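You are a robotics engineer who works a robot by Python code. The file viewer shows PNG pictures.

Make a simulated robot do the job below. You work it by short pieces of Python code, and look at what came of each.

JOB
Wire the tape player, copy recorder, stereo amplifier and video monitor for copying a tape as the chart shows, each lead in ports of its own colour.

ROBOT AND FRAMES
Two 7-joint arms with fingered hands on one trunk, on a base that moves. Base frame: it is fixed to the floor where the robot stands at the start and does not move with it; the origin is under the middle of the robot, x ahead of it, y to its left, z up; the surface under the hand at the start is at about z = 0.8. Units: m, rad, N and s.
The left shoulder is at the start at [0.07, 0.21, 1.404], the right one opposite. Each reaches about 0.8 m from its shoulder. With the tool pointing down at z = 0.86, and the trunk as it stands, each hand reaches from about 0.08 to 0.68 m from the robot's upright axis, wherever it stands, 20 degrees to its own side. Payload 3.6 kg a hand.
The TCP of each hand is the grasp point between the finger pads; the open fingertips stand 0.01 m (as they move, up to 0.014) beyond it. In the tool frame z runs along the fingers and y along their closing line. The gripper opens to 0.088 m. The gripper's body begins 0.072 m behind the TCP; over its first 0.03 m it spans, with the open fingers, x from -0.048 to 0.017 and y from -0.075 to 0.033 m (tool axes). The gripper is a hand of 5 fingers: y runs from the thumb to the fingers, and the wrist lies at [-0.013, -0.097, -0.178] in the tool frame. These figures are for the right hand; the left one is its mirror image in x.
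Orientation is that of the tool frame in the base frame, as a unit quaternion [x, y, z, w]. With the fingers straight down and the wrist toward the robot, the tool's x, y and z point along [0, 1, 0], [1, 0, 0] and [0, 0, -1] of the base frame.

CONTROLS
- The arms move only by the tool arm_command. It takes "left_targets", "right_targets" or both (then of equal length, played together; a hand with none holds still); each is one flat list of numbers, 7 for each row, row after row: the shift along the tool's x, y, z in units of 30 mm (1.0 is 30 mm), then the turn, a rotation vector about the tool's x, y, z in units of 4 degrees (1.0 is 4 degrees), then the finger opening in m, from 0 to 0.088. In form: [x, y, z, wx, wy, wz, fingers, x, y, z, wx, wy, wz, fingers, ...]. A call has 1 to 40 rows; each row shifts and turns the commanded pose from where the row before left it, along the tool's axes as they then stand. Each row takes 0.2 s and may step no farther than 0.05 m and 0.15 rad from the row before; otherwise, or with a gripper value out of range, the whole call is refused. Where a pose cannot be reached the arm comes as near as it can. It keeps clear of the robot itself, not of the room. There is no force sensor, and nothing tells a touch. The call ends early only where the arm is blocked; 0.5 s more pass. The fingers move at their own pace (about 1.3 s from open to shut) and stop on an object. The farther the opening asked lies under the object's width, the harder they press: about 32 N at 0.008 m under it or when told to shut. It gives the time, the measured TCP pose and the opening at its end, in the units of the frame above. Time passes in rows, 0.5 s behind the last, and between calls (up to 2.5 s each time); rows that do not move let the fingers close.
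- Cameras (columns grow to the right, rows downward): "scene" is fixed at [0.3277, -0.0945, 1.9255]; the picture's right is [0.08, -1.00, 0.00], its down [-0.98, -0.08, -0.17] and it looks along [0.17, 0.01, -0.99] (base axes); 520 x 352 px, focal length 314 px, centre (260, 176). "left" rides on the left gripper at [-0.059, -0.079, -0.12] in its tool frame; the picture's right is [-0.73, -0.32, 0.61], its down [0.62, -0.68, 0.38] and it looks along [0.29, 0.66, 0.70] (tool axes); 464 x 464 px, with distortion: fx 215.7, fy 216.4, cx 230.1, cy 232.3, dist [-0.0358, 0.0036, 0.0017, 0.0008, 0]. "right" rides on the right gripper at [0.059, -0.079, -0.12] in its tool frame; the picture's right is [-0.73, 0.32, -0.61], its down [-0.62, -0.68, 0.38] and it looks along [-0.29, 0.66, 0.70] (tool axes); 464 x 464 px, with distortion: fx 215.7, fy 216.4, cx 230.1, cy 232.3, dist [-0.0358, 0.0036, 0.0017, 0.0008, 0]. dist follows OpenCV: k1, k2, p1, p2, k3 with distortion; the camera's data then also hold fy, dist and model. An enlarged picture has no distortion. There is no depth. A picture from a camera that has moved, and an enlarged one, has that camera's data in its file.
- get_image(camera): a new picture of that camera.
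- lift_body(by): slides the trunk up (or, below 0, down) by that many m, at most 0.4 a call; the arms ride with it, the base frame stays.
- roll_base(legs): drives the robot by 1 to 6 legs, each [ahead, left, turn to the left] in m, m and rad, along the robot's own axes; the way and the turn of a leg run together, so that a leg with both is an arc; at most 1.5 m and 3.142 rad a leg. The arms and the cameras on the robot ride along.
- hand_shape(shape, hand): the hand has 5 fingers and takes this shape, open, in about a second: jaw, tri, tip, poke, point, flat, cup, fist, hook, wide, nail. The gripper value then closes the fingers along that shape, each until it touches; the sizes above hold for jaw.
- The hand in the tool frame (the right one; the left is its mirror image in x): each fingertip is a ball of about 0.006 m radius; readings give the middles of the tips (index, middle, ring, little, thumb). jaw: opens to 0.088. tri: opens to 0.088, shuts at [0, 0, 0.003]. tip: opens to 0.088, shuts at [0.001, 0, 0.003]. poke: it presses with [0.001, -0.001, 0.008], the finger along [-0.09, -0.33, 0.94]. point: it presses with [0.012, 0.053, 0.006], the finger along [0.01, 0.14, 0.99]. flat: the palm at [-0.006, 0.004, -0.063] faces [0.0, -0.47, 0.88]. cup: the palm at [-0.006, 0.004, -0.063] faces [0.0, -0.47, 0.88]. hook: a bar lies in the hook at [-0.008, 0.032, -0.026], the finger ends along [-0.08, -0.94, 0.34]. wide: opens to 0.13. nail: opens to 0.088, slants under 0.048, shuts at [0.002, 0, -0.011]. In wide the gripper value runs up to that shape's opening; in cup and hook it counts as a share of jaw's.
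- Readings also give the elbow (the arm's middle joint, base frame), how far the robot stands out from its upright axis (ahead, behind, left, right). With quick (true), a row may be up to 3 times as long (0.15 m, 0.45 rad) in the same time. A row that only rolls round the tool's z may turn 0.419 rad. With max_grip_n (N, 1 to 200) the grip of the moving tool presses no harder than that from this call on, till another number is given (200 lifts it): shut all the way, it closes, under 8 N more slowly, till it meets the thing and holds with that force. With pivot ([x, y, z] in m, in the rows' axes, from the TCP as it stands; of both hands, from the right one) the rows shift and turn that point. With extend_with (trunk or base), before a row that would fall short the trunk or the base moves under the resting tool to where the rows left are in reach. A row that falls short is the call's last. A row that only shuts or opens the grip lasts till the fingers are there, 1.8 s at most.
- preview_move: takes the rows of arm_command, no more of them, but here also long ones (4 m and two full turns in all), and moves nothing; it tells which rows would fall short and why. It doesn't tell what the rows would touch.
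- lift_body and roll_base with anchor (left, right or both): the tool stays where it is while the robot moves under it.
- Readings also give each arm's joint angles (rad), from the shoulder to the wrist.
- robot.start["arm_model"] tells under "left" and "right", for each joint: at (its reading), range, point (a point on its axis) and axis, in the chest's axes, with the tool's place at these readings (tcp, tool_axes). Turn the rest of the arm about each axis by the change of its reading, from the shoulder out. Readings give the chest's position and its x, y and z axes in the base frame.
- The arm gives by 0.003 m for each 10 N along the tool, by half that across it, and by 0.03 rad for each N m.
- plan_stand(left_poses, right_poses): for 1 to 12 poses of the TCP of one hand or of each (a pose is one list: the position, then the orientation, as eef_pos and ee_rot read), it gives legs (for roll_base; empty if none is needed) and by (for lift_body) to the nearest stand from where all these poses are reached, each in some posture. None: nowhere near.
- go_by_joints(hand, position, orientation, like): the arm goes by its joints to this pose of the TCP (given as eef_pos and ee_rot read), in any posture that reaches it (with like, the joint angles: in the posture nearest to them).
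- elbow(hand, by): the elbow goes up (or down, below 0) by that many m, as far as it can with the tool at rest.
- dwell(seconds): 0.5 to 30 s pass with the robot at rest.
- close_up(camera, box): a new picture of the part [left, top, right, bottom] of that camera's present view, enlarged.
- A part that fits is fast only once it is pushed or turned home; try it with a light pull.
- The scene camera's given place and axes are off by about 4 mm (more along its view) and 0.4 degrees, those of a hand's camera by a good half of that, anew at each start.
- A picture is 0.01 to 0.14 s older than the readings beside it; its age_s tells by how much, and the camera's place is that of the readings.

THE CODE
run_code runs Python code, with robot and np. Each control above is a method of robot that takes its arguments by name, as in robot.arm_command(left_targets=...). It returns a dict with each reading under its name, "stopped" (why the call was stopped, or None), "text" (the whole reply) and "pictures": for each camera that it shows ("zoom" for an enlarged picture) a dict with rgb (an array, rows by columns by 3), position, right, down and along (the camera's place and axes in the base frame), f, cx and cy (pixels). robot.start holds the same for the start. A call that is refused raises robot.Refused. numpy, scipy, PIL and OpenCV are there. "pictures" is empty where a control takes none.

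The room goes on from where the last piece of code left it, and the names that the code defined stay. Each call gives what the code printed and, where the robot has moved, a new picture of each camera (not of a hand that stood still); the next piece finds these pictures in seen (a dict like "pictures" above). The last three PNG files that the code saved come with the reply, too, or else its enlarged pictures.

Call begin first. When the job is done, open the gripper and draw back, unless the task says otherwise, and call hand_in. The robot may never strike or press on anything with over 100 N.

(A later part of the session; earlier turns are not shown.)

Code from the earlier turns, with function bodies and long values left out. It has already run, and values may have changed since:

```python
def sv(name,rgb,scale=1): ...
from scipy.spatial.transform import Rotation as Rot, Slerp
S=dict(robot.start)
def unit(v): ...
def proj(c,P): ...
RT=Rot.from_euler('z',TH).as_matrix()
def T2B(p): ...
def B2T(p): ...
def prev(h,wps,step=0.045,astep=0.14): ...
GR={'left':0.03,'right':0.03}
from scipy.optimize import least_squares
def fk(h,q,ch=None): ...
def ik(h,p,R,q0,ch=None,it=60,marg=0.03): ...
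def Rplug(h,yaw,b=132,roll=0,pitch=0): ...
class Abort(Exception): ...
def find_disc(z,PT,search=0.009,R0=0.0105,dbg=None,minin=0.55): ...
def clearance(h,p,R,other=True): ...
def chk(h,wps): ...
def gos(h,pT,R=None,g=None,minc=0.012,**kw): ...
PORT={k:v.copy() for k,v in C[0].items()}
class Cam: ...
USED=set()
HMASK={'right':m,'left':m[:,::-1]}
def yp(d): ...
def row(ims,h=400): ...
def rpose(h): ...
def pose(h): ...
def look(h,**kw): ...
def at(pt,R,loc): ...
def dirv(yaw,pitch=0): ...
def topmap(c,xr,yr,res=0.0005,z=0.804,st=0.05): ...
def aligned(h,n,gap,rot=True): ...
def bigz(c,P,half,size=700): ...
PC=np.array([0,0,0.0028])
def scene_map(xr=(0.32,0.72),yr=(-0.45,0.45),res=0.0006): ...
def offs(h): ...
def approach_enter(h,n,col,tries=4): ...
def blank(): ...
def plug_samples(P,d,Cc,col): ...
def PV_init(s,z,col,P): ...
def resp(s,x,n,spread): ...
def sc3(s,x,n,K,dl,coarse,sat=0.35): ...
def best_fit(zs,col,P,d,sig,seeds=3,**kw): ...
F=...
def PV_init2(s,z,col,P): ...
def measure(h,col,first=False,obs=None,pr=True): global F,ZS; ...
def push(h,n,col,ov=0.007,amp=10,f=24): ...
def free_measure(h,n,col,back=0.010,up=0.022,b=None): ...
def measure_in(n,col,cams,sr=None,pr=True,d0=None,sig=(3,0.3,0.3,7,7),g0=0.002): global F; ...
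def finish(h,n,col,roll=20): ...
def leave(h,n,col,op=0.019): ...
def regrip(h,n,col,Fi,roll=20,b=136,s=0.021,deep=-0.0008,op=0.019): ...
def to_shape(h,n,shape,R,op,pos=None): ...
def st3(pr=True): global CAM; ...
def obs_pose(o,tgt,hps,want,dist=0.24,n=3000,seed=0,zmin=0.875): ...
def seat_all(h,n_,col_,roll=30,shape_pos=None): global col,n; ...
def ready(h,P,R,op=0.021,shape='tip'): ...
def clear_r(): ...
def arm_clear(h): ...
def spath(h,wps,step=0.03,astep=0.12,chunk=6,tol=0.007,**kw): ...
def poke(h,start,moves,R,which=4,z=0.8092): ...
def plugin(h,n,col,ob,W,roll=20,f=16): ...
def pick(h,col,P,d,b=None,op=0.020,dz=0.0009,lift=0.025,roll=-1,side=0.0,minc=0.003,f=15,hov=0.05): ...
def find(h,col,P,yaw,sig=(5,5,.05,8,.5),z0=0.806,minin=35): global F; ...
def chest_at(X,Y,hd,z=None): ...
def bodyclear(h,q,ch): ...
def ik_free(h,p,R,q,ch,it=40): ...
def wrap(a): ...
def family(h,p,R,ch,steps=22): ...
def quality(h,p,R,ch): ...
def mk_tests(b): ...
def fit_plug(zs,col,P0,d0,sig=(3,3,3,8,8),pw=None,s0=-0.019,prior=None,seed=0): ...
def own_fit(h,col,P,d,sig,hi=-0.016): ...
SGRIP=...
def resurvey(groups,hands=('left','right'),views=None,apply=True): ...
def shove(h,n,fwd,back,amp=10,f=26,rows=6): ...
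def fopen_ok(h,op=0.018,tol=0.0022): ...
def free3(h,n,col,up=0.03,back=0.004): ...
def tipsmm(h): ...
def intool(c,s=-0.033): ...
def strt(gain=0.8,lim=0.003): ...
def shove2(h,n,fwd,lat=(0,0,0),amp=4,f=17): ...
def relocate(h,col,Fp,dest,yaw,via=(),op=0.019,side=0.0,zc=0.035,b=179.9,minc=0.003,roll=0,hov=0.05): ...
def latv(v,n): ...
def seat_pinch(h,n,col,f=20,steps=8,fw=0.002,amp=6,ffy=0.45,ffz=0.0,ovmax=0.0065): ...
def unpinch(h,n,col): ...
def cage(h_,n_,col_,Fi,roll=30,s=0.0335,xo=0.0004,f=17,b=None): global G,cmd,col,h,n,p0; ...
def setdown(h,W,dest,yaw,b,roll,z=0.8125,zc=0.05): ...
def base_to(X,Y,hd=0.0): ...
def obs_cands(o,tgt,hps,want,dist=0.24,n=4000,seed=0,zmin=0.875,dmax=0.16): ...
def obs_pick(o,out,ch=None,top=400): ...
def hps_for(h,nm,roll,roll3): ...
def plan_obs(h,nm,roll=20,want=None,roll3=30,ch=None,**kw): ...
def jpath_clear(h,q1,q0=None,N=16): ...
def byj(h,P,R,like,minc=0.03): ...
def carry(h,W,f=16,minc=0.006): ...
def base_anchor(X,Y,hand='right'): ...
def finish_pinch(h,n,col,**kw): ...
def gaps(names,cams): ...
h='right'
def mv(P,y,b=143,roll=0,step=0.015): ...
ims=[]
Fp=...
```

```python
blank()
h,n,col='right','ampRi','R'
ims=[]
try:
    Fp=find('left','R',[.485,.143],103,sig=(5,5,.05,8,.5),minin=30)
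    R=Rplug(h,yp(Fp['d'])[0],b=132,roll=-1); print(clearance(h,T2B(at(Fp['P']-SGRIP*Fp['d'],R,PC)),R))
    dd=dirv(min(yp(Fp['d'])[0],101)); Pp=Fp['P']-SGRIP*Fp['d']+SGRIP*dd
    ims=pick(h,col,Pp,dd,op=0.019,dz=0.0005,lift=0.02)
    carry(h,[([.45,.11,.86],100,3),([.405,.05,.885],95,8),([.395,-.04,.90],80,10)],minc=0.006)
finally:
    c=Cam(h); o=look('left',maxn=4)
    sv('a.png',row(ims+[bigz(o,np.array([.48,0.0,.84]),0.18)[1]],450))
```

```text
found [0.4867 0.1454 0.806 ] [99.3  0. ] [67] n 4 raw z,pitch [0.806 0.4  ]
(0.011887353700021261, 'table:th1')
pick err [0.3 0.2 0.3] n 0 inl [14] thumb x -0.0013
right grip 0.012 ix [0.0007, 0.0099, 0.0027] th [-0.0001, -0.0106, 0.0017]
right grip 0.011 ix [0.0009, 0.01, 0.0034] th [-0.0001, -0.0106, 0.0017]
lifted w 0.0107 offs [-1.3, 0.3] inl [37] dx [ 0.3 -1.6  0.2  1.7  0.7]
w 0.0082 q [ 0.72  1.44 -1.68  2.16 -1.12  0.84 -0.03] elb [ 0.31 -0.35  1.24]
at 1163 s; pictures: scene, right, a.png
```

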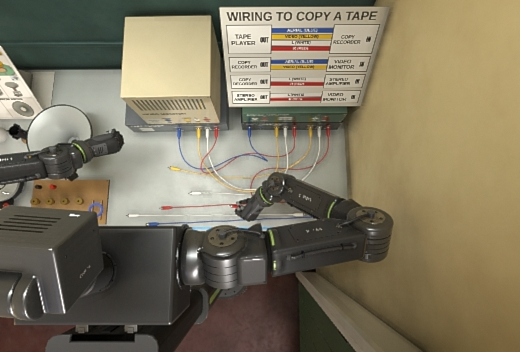

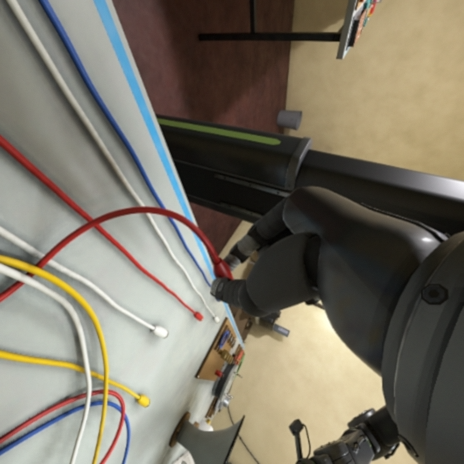

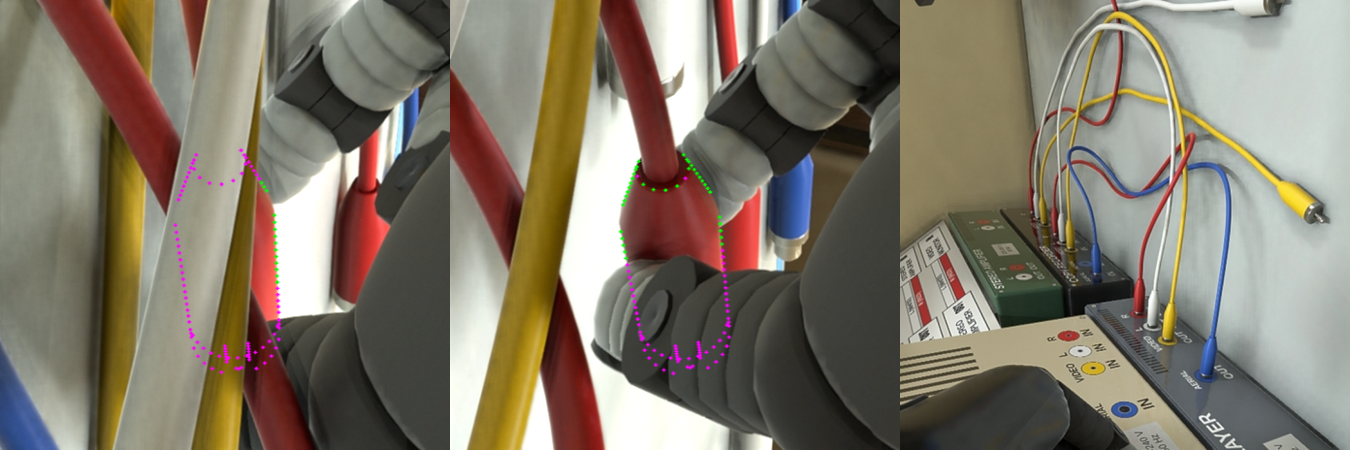

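```python
blank()
ims=[]
try:
    carry(h,[([.41,-.13,.905],55,12),([.46,-.22,.915],25,18),([.53,-.30,.925],0,22)],minc=0.012)
    print(arm_clear(h))
    W=[(T2B([.60,.20,1.0]),Rplug('left',-10,b=135,roll=5),GR['left']),(T2B([.57,.03,1.02]),Rplug('left',-35,b=132,roll=5),GR['left'])]
    print(chk('left',W)); spath('left',W)
finally:
    c=Cam(h); o=look('left',maxn=4)
    sv('a.png',scene_map())
```

```text
w 0.011 q [ 0.91  1.81 -1.85  1.93  0.12  0.24 -0.49] elb [ 0.23 -0.35  1.32]
(0.04233844399637961, 'wall')
(0.05602560226902642, 'horn:th2')
at 1173 s; pictures: scene, right, left, a.png
```

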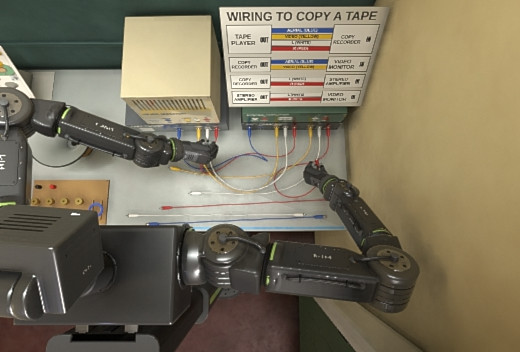

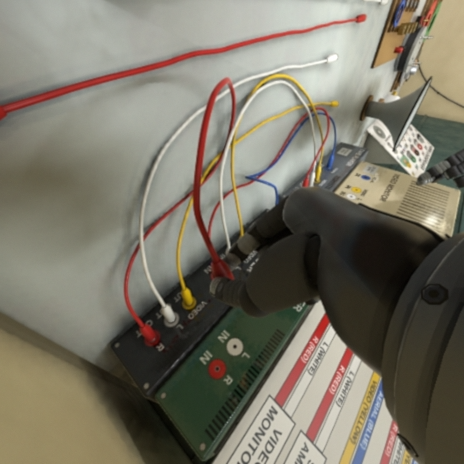

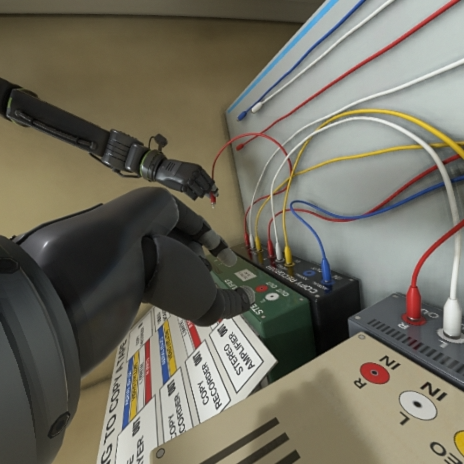

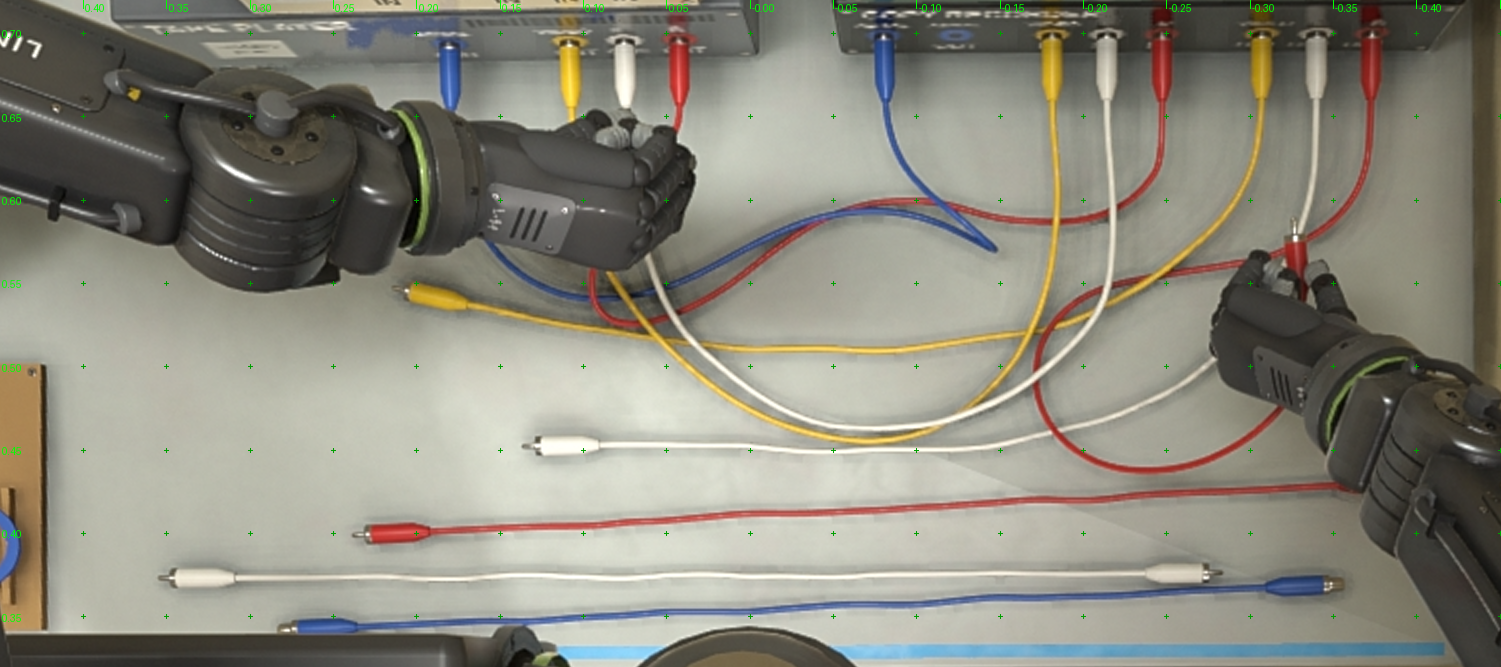

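```python
blank()
try:
    ob=plan_obs(h,n,roll=24,roll3=30,zmin=0.90)
    plugin(h,n,col,ob,[],roll=24)
    print(B2T(S[h+'_elbow']),arm_clear(h),arm_clear('left'))
finally:
    sv('a.png',row(F['ims'],450))
```

```text
obs [ 0.604 -0.205  1.037] [-40.19  -4.12 -21.13   0.31 328.6  254.11] [ 0.37 -0.88 -0.29] [ 1.13 -0.28 -1.76  1.22 -0.04 -0.15 -0.03]
w 0.0105 q [0.597, 1.583, -1.311, 1.632, -0.527, 0.339, 0.236]
gap 30.3 lat 1.65 9.07 yp [ 7.8 11.6] inl [40, 33] hold 21.7 offs [-0.3, 0.9] w 0.0105 n 2 2
[ 0.2873 -0.3527  1.2815] (0.037948608299082656, 'wall') (0.07704512812878175, 'left')
at 1178 s; pictures: scene, right, left, a.png
```

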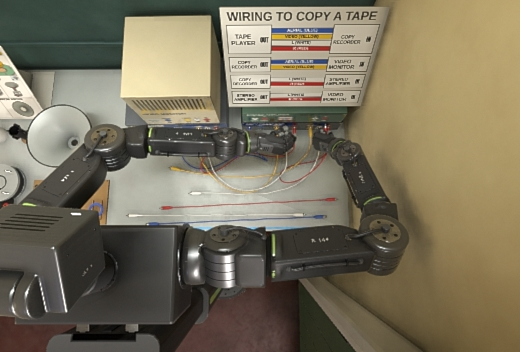

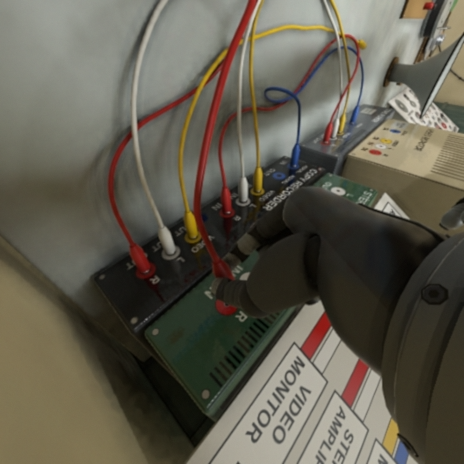

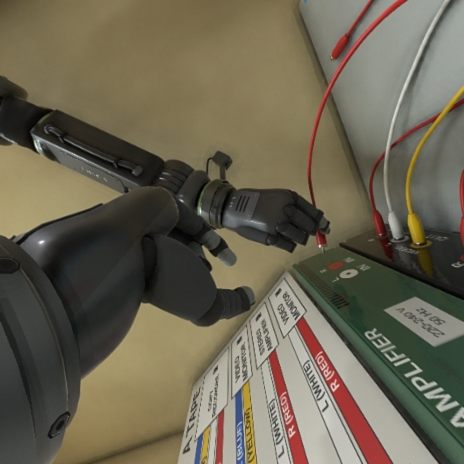

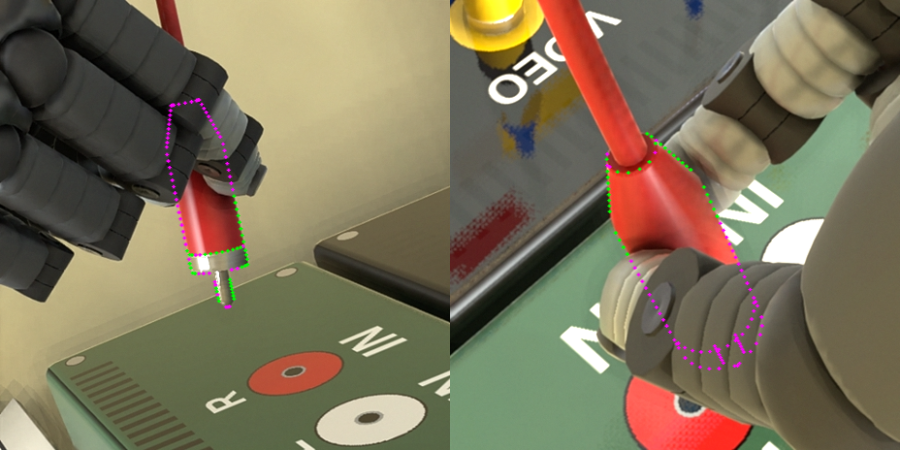

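```python
blank()
ims=[]
try:
    measure(h,col)
    p,R=aligned(h,n,0.0,rot=True); c0=clearance(h,p,R); print(c0)
    if c0[0]<0.006: raise Abort('clearance')
    approach_enter(h,n,col); print(S[h+'_joint angles'],arm_clear(h),clearance(h,*pose(h)))
finally:
    sv('a.png',row(ims or F['ims'],450))
```

```text
gap 30.4 lat 1.83 9.15 yp [ 8.  11.7] inl [38, 35] hold 21.7 offs [-0.3, 0.8] w 0.0105 n 2 2
(0.011580325419110799, 'right:lit')
gap 13.3 lat 0.31 0.37 yp [0.4 0.6] inl [34, 32] hold 21.6 offs [-0.3, 0.8] w 0.0105 n 3 2
gap 8.0 lat -0.22 0.01 yp [-0.7 -0.3] inl [30, 28] hold 20.9 offs [-0.4, 0.7] w 0.0109 n 3 2
[0.702, 1.48, -1.232, 1.583, -1.257, 0.553, 1.11] (0.041835723113428605, 'wall') (0.01827899415638025, 'right:lit')
at 1180 s; pictures: scene, right, a.png
```

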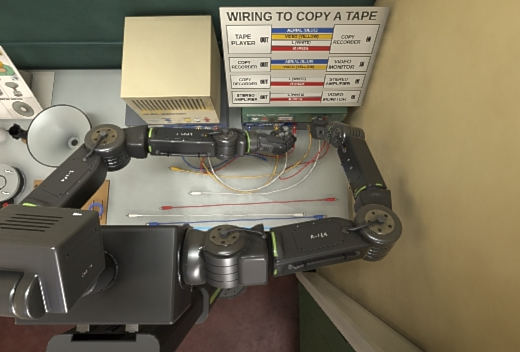

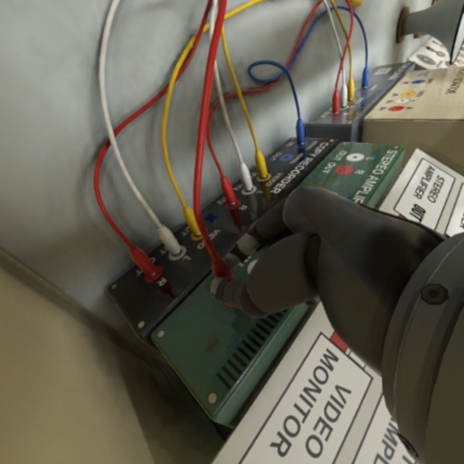

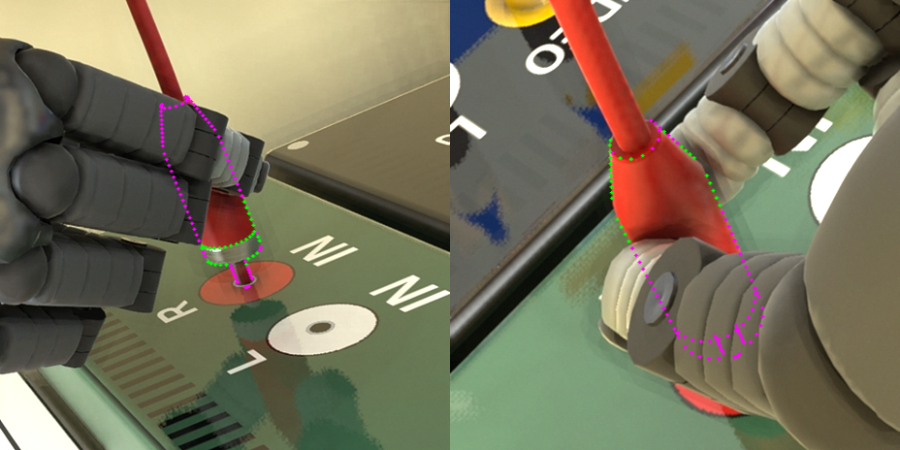

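```python
blank()
ims=[]
try:
    Fi,ims=finish_pinch(h,n,col,amp=6,ffy=0.25,ovmax=0.0055)
finally:
    sv('a.png',row(ims or F['ims'],450))
```

```text
gap 6.4 lat -0.08 0.11 yp [-0.6  0.9] inl [24, 26] hold 20.2 offs [0.0, 1.3] w 0.009 n 3 2
    overdrive 2.0 drift [-0.   1.  -0.4]
gap 5.4 lat 0.01 0.05 yp [2.  0.5] inl [18, 30] hold 19.6 offs [-0.0, 1.3] w 0.0091 n 3 2
    overdrive 2.4 drift [ 0.   0.4 -0.6]
gap 4.8 lat 0.03 0.15 yp [ 0.7 -0.4] inl [21, 31] hold 18.8 offs [0.1, 0.0] w 0.0091 n 3 2
    overdrive 3.0 drift [ 0.   1.  -0.2]
gap 4.2 lat -0.21 -0.18 yp [ 2.4 -1.5] inl [19, 34] hold 18.2 offs [-0.2, 0.8] w 0.0091 n 3 2
    overdrive 3.8 drift [ 0.   0.4 -0.2]
gap 2.3 lat 0.03 0.38 yp [1.1 1.2] inl [18, 32] hold 17.7 offs [0.8, 1.1] w 0.0092 n 3 2
    overdrive 3.4 drift [ 0.   0.5 -0.2]
gap 0.8 lat 0.08 0.49 yp [1.6 1.7] inl [14, 33] hold 17.6 offs [0.7, 0.9] w 0.0091 n 3 1
    overdrive 3.9 drift [ 0.   0.4 -0.9]
gap -0.1 lat 0.33 0.19 yp [ 0.5 -0.7] inl [9, 33] hold 16.4 offs [0.5, 0.8] w 0.0092 n 3 1
    overdrive 3.7 drift [ 0.   0.8 -0.8]
gap -0.0 lat 0.35 0.36 yp [ 0.8 -0.4] inl [8, 34] hold 15.7 offs [0.6, 0.9] w 0.0091 n 3 1
    overdrive 5.1 drift [ 0.   0.5 -0.5]
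right grip 0.0184 ix [0.0001, 0.0155, 0.0042] th [-0.001, -0.016, 0.0013]
ampRi free: gap -0.0 yp [ 0.2 -0.3] inl [39, 75]
at 1201 s; pictures: scene, right, a.png
```

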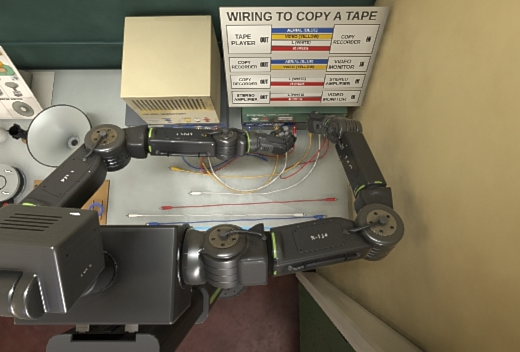

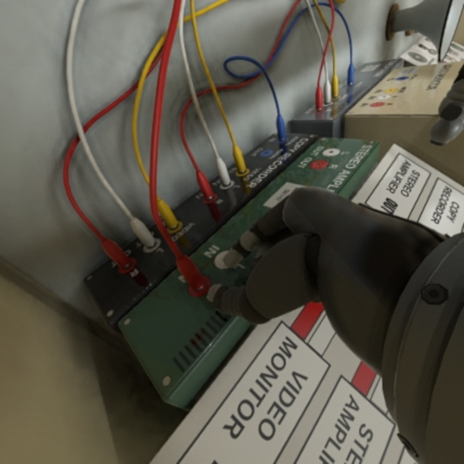

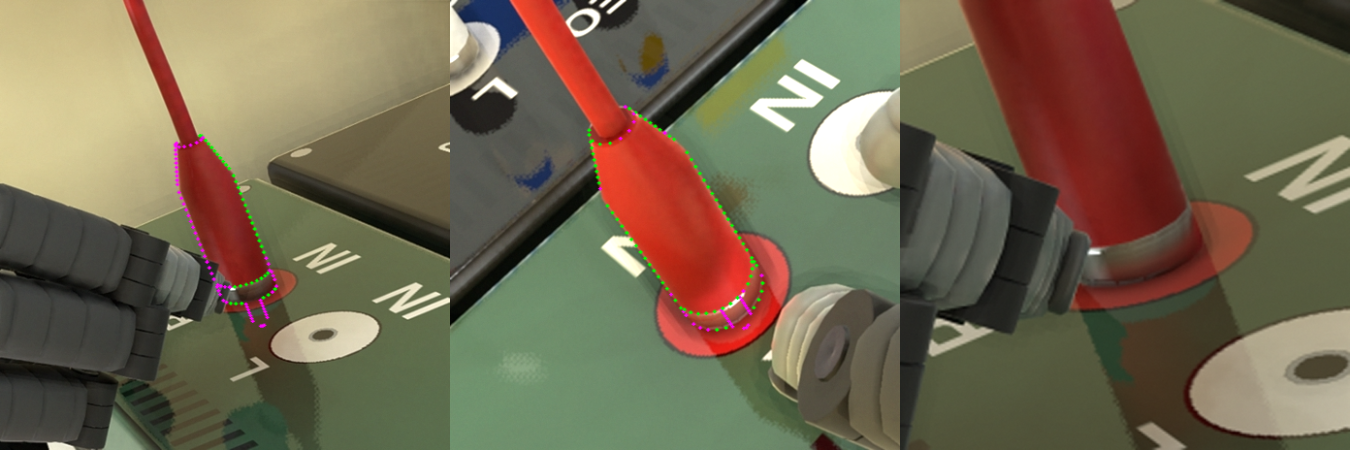

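```python
blank()
USED.add('ampRi'); h='right'
def park_left():
    W=[(T2B([.57,.03,1.03]),Rplug('left',-35,b=132,roll=5),GR['left']),(T2B([.60,.22,1.0]),Rplug('left',-10,b=135,roll=5),GR['left']),(T2B([.61,.34,.98]),Rplug('left',0,b=135,roll=10),GR['left'])]
    c=chk('left',W)
    if c[0]<0.015: raise Abort(str(c))
    spath('left',W)
def unpark_left():
    W=[(T2B([.60,.20,1.0]),Rplug('left',-10,b=135,roll=5),GR['left']),(T2B([.57,.03,1.03]),Rplug('left',-35,b=132,roll=5),GR['left'])]
    c=chk('left',W)
    if c[0]<0.015: raise Abort(str(c))
    spath('left',W)
def route(h,W,g=None,minc=0.012,**kw):
    W=[(T2B(p),Rplug(h,y,b=b,roll=r_),GR[h] if g is None else g) for p,y,b,r_ in W]; c=chk(h,W)
    if c[0]<minc: raise Abort('clearance %s'%(c,))
    spath(h,W,**kw); print(h,'q',np.round(S[h+'_joint angles'],2),'elb',B2T(S[h+'_elbow']).round(2),arm_clear(h))
try:
    gos(h,[.61,-.31,.99],Rplug(h,0,b=135,roll=22))
    park_left()
    route(h,[([.56,-.15,.99],30,132,10),([.49,.05,.93],70,132,3),([.453,.125,.872],90,132,-1)],g=0.019)
    Fp=find('left','W',[.453,.130],90,sig=(5,5,.05,8,.5),minin=25)
finally:
    sv('a.png',F['ims'][0]); sv('b.png',scene_map())
```

```text
right at [ 0.61 -0.31  0.99] q [ 0.81  1.76 -1.4   1.88 -0.9   0.4   0.72] elb [ 0.25 -0.35  1.32]
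right q [ 0.89  0.76 -1.73  1.82 -1.08  0.97  0.33] elb [ 0.45 -0.24  1.14] (0.06923845309843851, 'left')
found [0.453 0.13  0.806] [90.  0.] [] n 4 raw z,pitch [0.806 0.   ]
Traceback (most recent call last):
  File "code169", line 23, in <module>
    sv('a.png',F['ims'][0]); sv('b.png',scene_map())
               ~~~~~~~~^^^
IndexError: list index out of range
at 1216 s; pictures: scene, right, left
```

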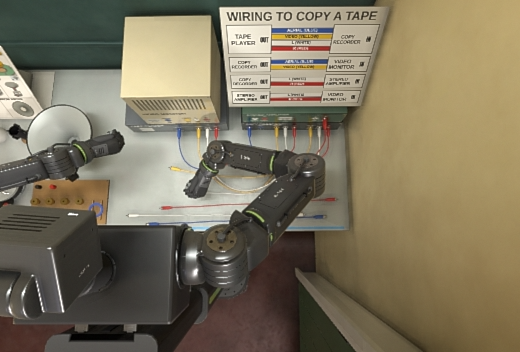

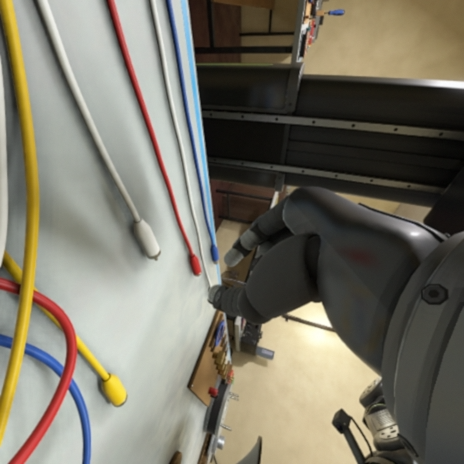

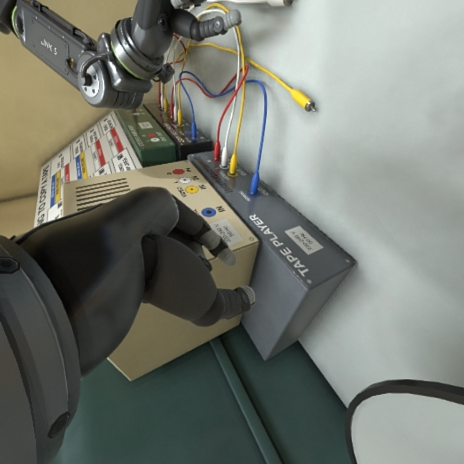

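```python
blank()
h,n,col='right','ampLi','W'
ims=[]
try:
    gos('left',[.585,.315,.98],Rplug('left',-22,b=135,roll=10))
    FpR=find('right','W',[.453,.130],90,sig=(5,5,.05,8,.5),minin=10); ims.append(F['ims'][0])
    Fp=find('left','W',FpR['P'][:2],yp(FpR['d'])[0],sig=(4,4,.05,5,.5),minin=25); ims.append(F['ims'][0])
    dd=unit(Fp['d']+FpR['d'])
    ims+=pick(h,col,Fp['P'],dd,op=0.019,dz=0.0005,lift=0.02)
    carry(h,[([.425,.07,.87],92,5),([.40,-.03,.90],78,10),([.41,-.12,.925],55,12),([.46,-.20,.945],25,18),([.53,-.27,.955],0,22)],minc=0.006)
finally:
    sv('a.png',row(ims,350)); sv('b.png',scene_map())
```

```text
left at [0.587 0.316 0.98 ] q [ 1.31  1.26 -1.95  2.33  0.86 -0.35 -0.96] elb [0.38 0.66 1.25]
found [0.4523 0.1349 0.806 ] [91.2  0. ] [70] n 0 raw z,pitch [ 0.806 -0.2  ]
found [0.4506 0.1329 0.806 ] [91.1  0. ] [77] n 1 raw z,pitch [ 0.806 -0.2  ]
pick err [-1.5 -0.5 -0.4] n 0 inl [40] thumb x -0.0014
right grip 0.0116 ix [0.0014, 0.0115, 0.0026] th [0.0005, -0.0097, 0.0021]
right grip 0.0091 ix [0.001, 0.0105, 0.0032] th [-0.001, -0.0087, 0.0021]
lifted w 0.0097 offs [-1.4, 0.8] inl [34] dx [ 0.2 -2.2  0.3 -0.8  1.8]
w 0.008 q [ 0.88  1.88 -1.76  2.09 -0.21  0.16 -0.14] elb [ 0.21 -0.35  1.33]
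at 1232 s; pictures: scene, right, left, a.png, b.png
```

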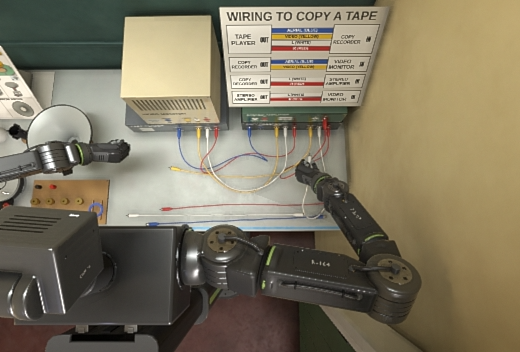

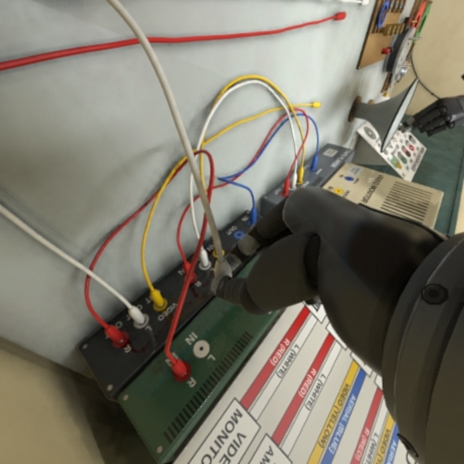

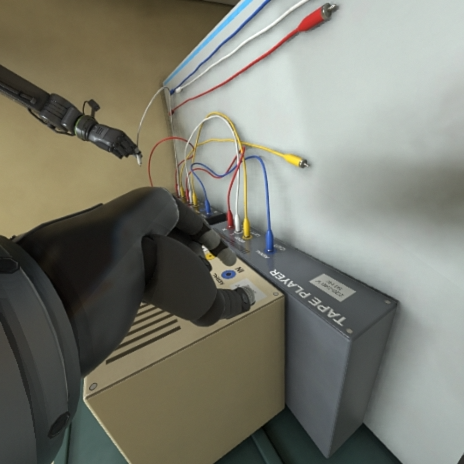

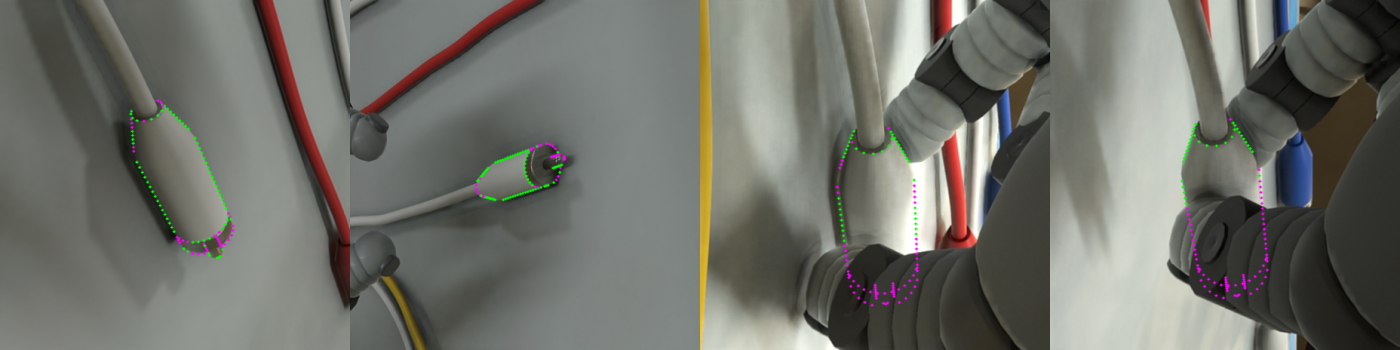

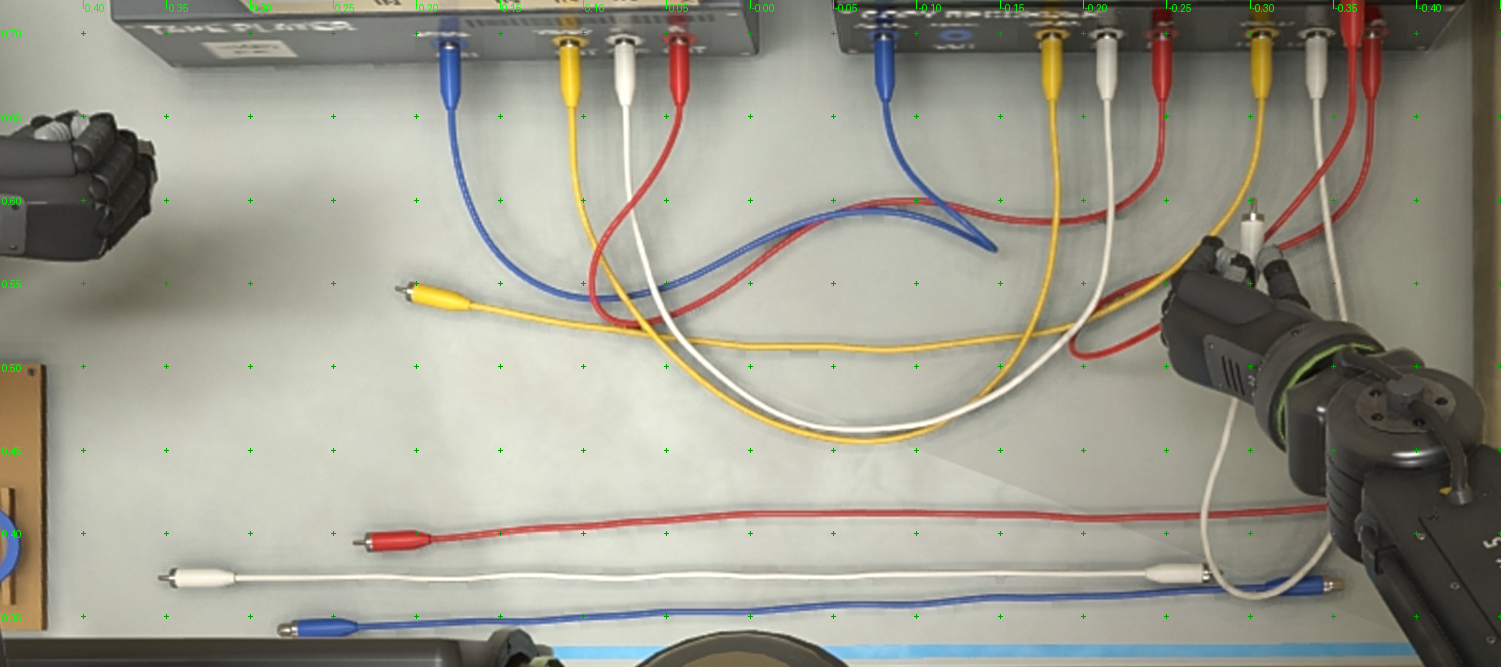

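```python
blank()
try:
    carry(h,[([.615,-.29,.958],0,22)])
    unpark_left()
    ob=plan_obs(h,n,roll=20,roll3=30,zmin=0.90)
    plugin(h,n,col,ob,[([.635,-.297,.945],0,20)],roll=20)
    print(B2T(S[h+'_elbow']),arm_clear(h),arm_clear('left'))
finally:
    sv('a.png',row(F['ims'],450))
```

```text
w 0.0096 q [ 0.44  1.7  -1.18  1.86 -0.5   0.23  0.28] elb [ 0.27 -0.36  1.31]
obs [ 0.572 -0.196  1.012] [-60.36   4.74 -22.91   0.29 349.32 307.64] [ 0.35 -0.9  -0.25] [ 1.27 -0.28 -1.95  1.21  0.41  0.11 -0.48]
w 0.0096 q [0.431, 1.592, -1.152, 1.717, -0.473, 0.304, 0.239]
gap 29.7 lat -1.25 2.65 yp [-0.6  2.4] inl [45, 38] hold 23.4 offs [0.3, 1.6] w 0.0096 n 2 1
[ 0.2881 -0.3528  1.2801] (0.0365584527689924, 'wall') (0.062121319089702816, 'left')
at 1242 s; pictures: scene, right, left, a.png
```

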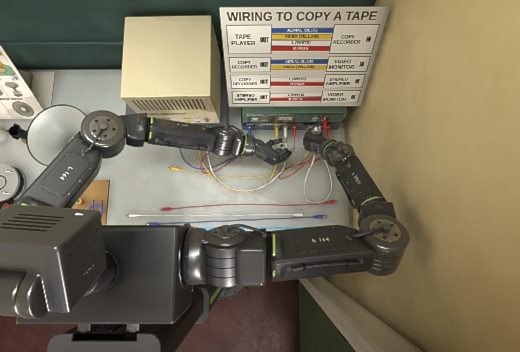

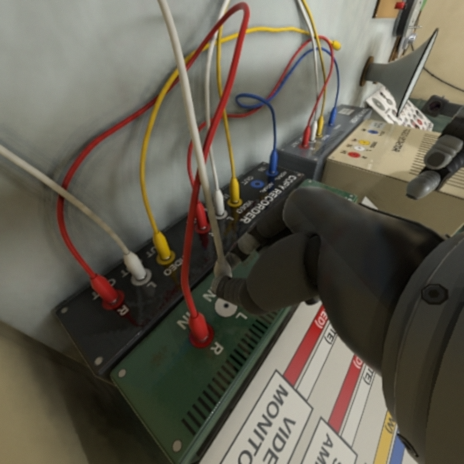

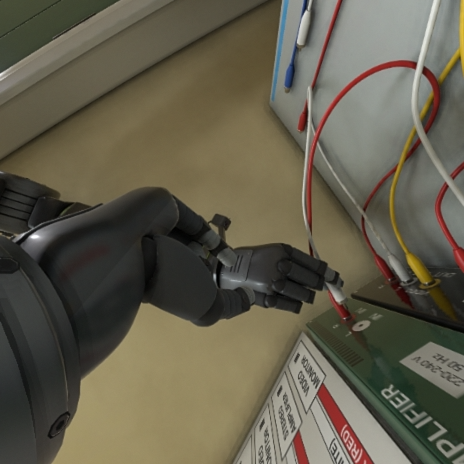

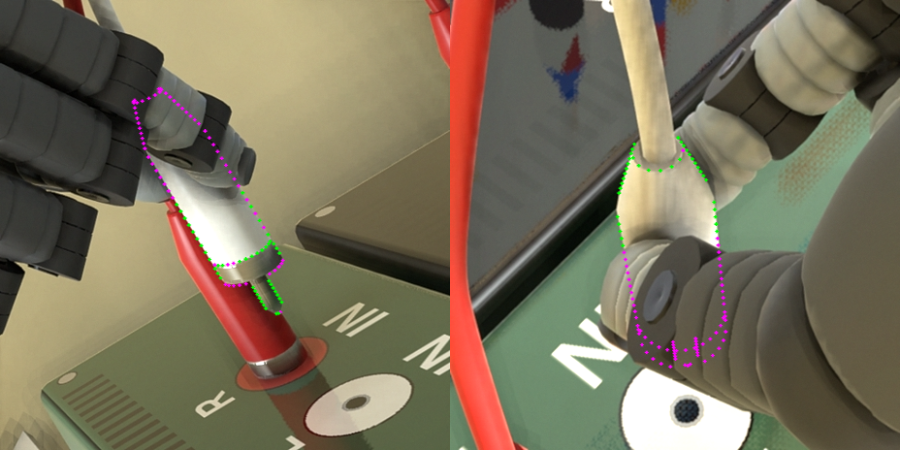

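```python
blank()
```

```text
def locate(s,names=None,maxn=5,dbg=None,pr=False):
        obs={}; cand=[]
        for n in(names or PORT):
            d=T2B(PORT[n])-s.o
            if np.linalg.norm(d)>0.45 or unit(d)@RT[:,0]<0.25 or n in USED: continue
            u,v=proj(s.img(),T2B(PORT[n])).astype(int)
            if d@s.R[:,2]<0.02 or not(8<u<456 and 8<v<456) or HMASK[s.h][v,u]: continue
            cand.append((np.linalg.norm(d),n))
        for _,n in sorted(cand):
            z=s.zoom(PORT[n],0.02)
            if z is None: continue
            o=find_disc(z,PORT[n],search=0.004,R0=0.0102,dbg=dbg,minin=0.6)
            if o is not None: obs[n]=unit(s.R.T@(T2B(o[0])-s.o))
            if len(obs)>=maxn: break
at 1242 s; pictures: none, as the robot has not moved
```

```python
blank()
def locate2(s,names=None,maxn=5,dbg=None,pr=False):
    obs={}; wt={}; cand=[]
    for n in(names or PORT):
        d=T2B(PORT[n])-s.o
        if np.linalg.norm(d)>0.45 or unit(d)@RT[:,0]<0.25: continue
        u,v=proj(s.img(),T2B(PORT[n])).astype(int)
        if d@s.R[:,2]<0.02 or not(8<u<456 and 8<v<456) or HMASK[s.h][v,u]: continue
        cand.append((np.linalg.norm(d)+0.12*(n in USED),n))
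    tries=0
    for _,n in sorted(cand):
        z=s.zoom(PORT[n],0.02)
        if z is None: continue
        o=find_disc(z,PORT[n],search=0.004,R0=0.0102,dbg=dbg,minin=0.5 if n in USED else 0.6); tries+=1
        if o is not None: obs[n]=unit(s.R.T@(T2B(o[0])-s.o)); wt[n]=0.00012 if n in USED else 0.00006
        if len(obs)>=maxn or tries>=9: break
    def f(x):
        Rc=Rot.from_rotvec(x[3:]).as_matrix()@s.R0; r=[]
        for n,b in obs.items():
            q=Rc.T@(T2B(PORT[n])-s.o0-x[:3]); r.append((q-b*(q@b))/wt[n])
        return np.r_[np.ravel(r),x[:3]/0.0006,x[3:]/0.0008]
    x=least_squares(f,np.zeros(6),x_scale=0.001,loss='soft_l1',f_scale=2).x; s.o=s.o0+x[:3]; s.R=Rot.from_rotvec(x[3:]).as_matrix()@s.R0; s.n=len(obs)
    s.res={n:round(float(np.linalg.norm(r)*wt[n]*1000),2) for n,r in zip(obs,f(x)[:-6].reshape(-1,3))}
    if pr: print(s.h,'located by',s.res,'shift mm',(x[:3]*1000).round(2))
    return s
locate1=Cam.locate
rows_=[]
for hh in ('left','right'):
    dbg=[]; c=Cam(hh); locate2(c,maxn=8,dbg=dbg,pr=True); c1=locate1(Cam(hh),pr=True); rows_.append(np.hstack(dbg+[np.zeros((160,160,3),'uint8')]*(9-len(dbg))))
sv('a.png',np.vstack(rows_))
```

```text
left located by {'ampLi': 0.01, 'ampRi': 0.08, 'recVo': 0.05, 'recLo': 0.04} shift mm [-0.76 -1.02  0.24]
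left located by ['ampLi'] shift mm [-1.   -0.6   0.38] res 0.1
right located by {'ampLi': 0.05, 'ampRi': 0.1, 'recAo': 0.08, 'recRo': 0.03, 'recLo': 0.08, 'recVo': 0.06, 'recRi': 0.2, 'recLi': 0.47} shift mm [-0.15 -0.08 -0.2 ]
right located by ['ampLi', 'recAo'] shift mm [-0.18  0.   -0.17] res 0.5
at 1242 s; pictures: a.png
```

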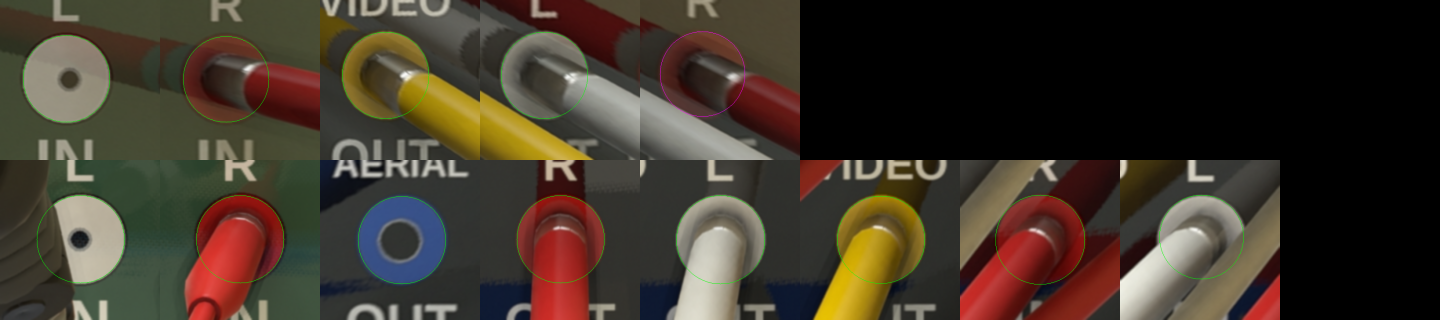

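```python
blank()
Cam.locate=locate2
ims=[]
try:
    measure(h,col)
    approach_enter(h,n,col); print(S[h+'_joint angles'],arm_clear(h),clearance(h,*pose(h)))
    Fi,ims=finish_pinch(h,n,col,amp=6,ffy=0.22,ovmax=0.0055)
finally:
    sv('a.png',row(ims or F['ims'],450))
```

```text
gap 29.6 lat -1.34 2.65 yp [-0.7  2.4] inl [48, 35] hold 23.4 offs [0.3, 1.6] w 0.0096 n 4 4
gap 11.5 lat 0.55 1.78 yp [ 1.5 -0.1] inl [45, 35] hold 23.6 offs [-0.1, 2.5] w 0.0107 n 4 4
gap 8.1 lat -0.14 0.04 yp [1.3 2.6] inl [32, 31] hold 22.8 offs [0.1, 1.5] w 0.0107 n 4 4
[0.478, 1.517, -1.11, 1.639, -0.747, 0.394, 0.504] (0.03899164519441657, 'wall') (0.03563881413725012, 'right:lit')
gap 6.5 lat -0.26 0.14 yp [-0.2  1.1] inl [32, 35] hold 22.8 offs [0.0, 2.2] w 0.0081 n 4 4
    overdrive 2.8 drift [0.  0.1 0. ]
gap 5.7 lat -0.14 0.10 yp [1.7 1. ] inl [31, 33] hold 22.1 offs [0.1, 2.2] w 0.008 n 4 3
    overdrive 3.2 drift [ 0.  -0.1 -0.4]
gap 4.8 lat 0.04 0.05 yp [ 1.  -0.1] inl [26, 33] hold 21.5 offs [0.2, 2.4] w 0.008 n 4 3
    overdrive 3.8 drift [ 0.   0.3 -0.1]
gap 4.1 lat 0.03 0.11 yp [1.  0.4] inl [27, 36] hold 20.8 offs [-0.3, 2.4] w 0.008 n 4 3
    overdrive 4.4 drift [ 0.   0.1 -0.3]
gap 2.5 lat -0.14 0.01 yp [ 0.4 -0.6] inl [25, 35] hold 20.0 offs [-0.2, 2.5] w 0.008 n 4 3
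    overdrive 3.9 drift [ 0.  -0.   0.1]
gap 1.2 lat -0.02 0.01 yp [ 0.2 -0.8] inl [26, 37] hold 19.3 offs [0.1, 1.6] w 0.008 n 4 3
    overdrive 3.9 drift [0.  0.2 0.8]
gap -0.1 lat 0.29 0.12 yp [ 1.1 -0. ] inl [24, 36] hold 19.1 offs [0.2, 1.7] w 0.008 n 4 3
    overdrive 4.4 drift [ 0.  -0.1  0.9]
right grip 0.0202 ix [0.0001, 0.0146, 0.0031] th [0.0, -0.0163, 0.0016]
ampLi free: gap -0.1 yp [-0.6  0. ] inl [70, 67]
at 1265 s; pictures: scene, right, a.png
```

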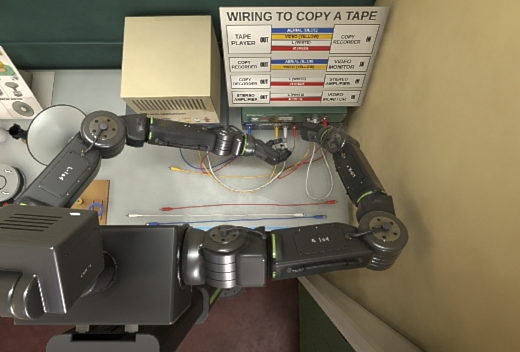

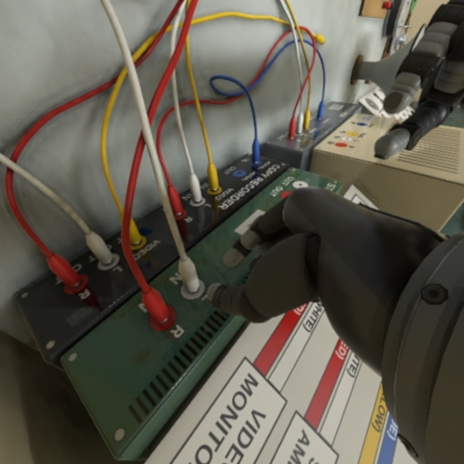

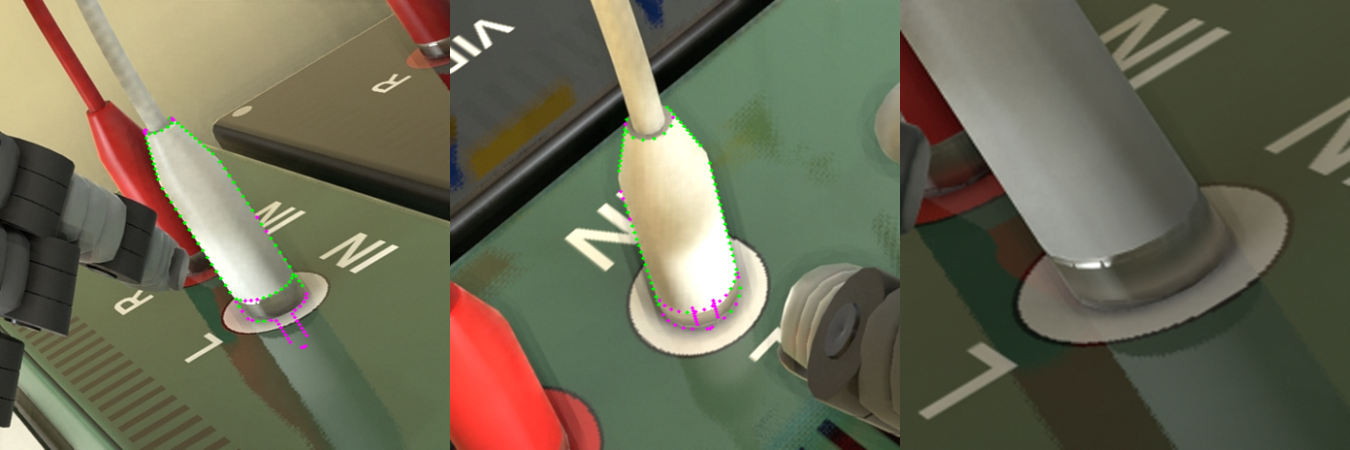

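```python
blank()
USED.add('ampLi'); h='right'
gos(h,[.61,-.29,1.0],Rplug(h,0,b=135,roll=22))
park_left()
route(h,[([.60,-.10,1.02],10,135,10)])
sv('b.png',scene_map())
```

```text
right at [ 0.612 -0.288  1.001] q [ 0.63  1.79 -1.23  1.96 -0.93  0.33  0.8 ] elb [ 0.25 -0.35  1.33]
right q [ 0.42  1.63 -0.94  2.3  -1.59  0.32  1.57] elb [ 0.29 -0.35  1.3 ] (0.04062586323216934, 'wall')
at 1276 s; pictures: scene, right, left, b.png
```

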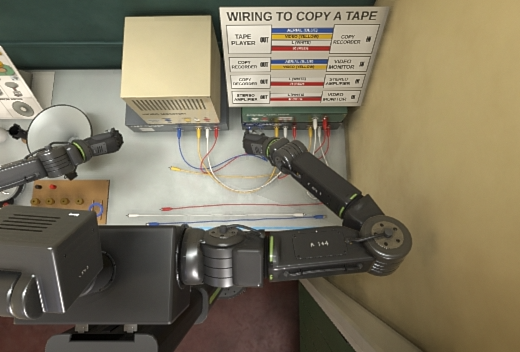

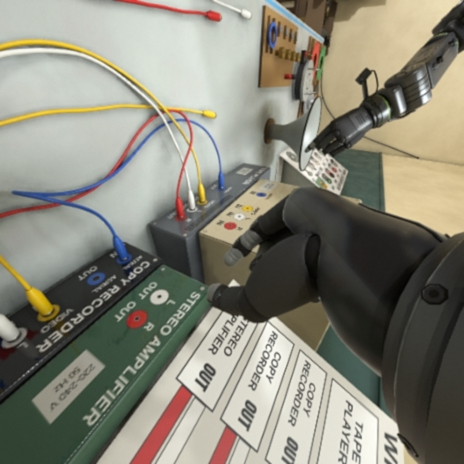

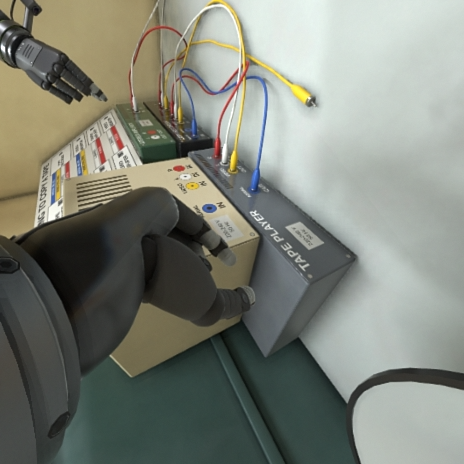

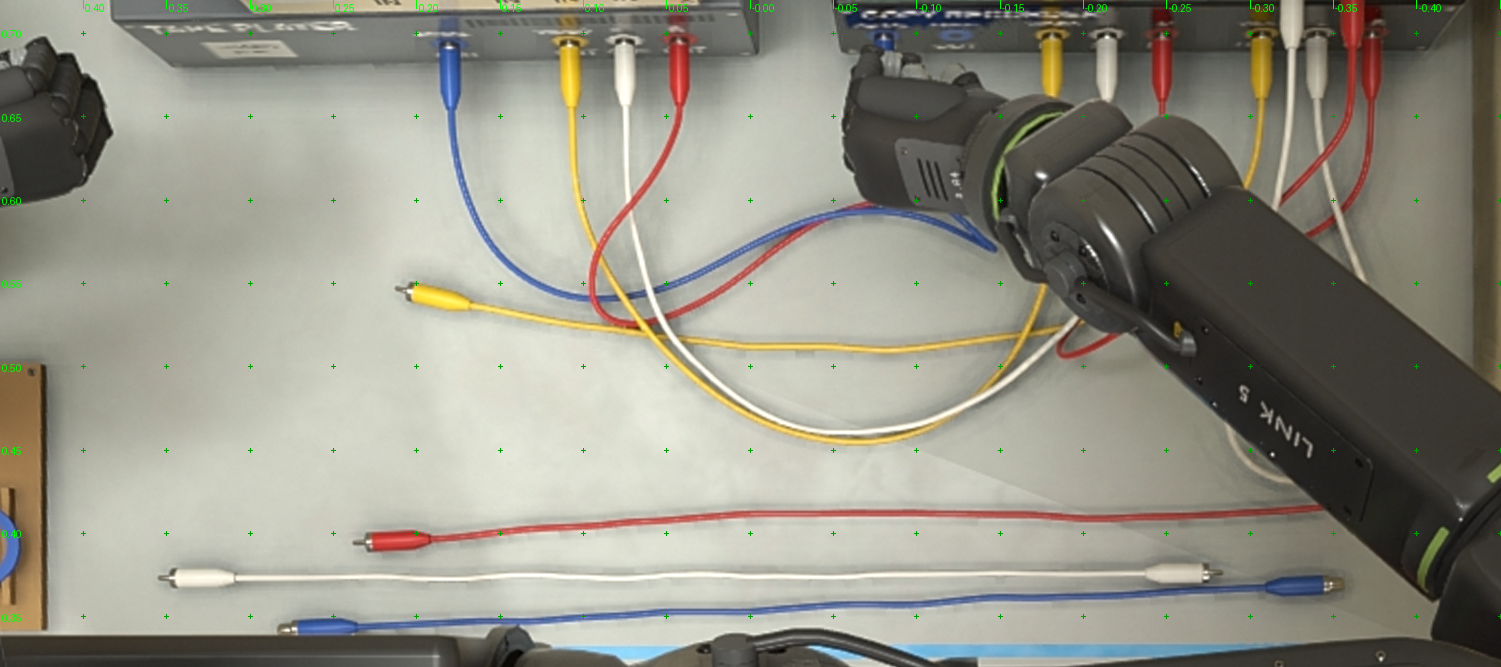

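```python
blank()
h='right'
gos('left',[.60,.24,1.0],Rplug('left',-10,b=135,roll=5),pr=False)
gos(h,[.58,-.22,1.02],Rplug(h,0,b=135,roll=10),pr=False)
base_to(.20,.226)
Pq,Rq=[.50,-.28,1.0],Rplug(h,-80,b=135)
q1,ok=ik(h,T2B(Pq),Rq,[-0.6,0.4,0.3,2.1,-0.3,-0.7,0]); q0=np.array(S[h+'_joint angles']); print(q0,q1.round(2),ok,jpath_clear(h,q1))
print([B2T(fk(h,q0+(q1-q0)*t)[0]).round(2).tolist() for t in np.linspace(0,1,7)])
W=[(T2B([.52,-.25,1.0]),Rplug(h,-50,b=135,roll=5),.019),(T2B([.40,-.31,.93]),Rplug(h,-85,b=132),.019),(T2B([.37,-.328,.865]),Rplug(h,-88,b=132,roll=-1),.019),(T2B([.37,-.328,.808]),Rplug(h,-88,b=132,roll=-1),.019)]
print(prev(h,W)[:500])
```

```text
base [0.2    0.224  1.2966] 0.0 None
[ 0.836  1.854 -1.454  2.14  -0.66   0.312  0.644] [-0.96  0.67  0.66  2.37  0.16 -0.9  -0.08] True (-7.868777074519773e-05, 'left:ix1', np.float64(0.53))
[[0.58, -0.16, 1.02], [0.64, -0.08, 1.04], [0.67, -0.02, 1.06], [0.69, -0.02, 1.07], [0.68, -0.08, 1.06], [0.62, -0.17, 1.02], [0.5, -0.28, 1.0]]
every row is in reach
right fingertips at the last pose, as now bent (base frame): [[0.41, -0.297, 0.806], [0.388, -0.272, 0.84], [0.386, -0.277, 0.854], [0.385, -0.279, 0.865], [0.379, -0.3, 0.806]]
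at 1281 s; pictures: scene, right, left
```

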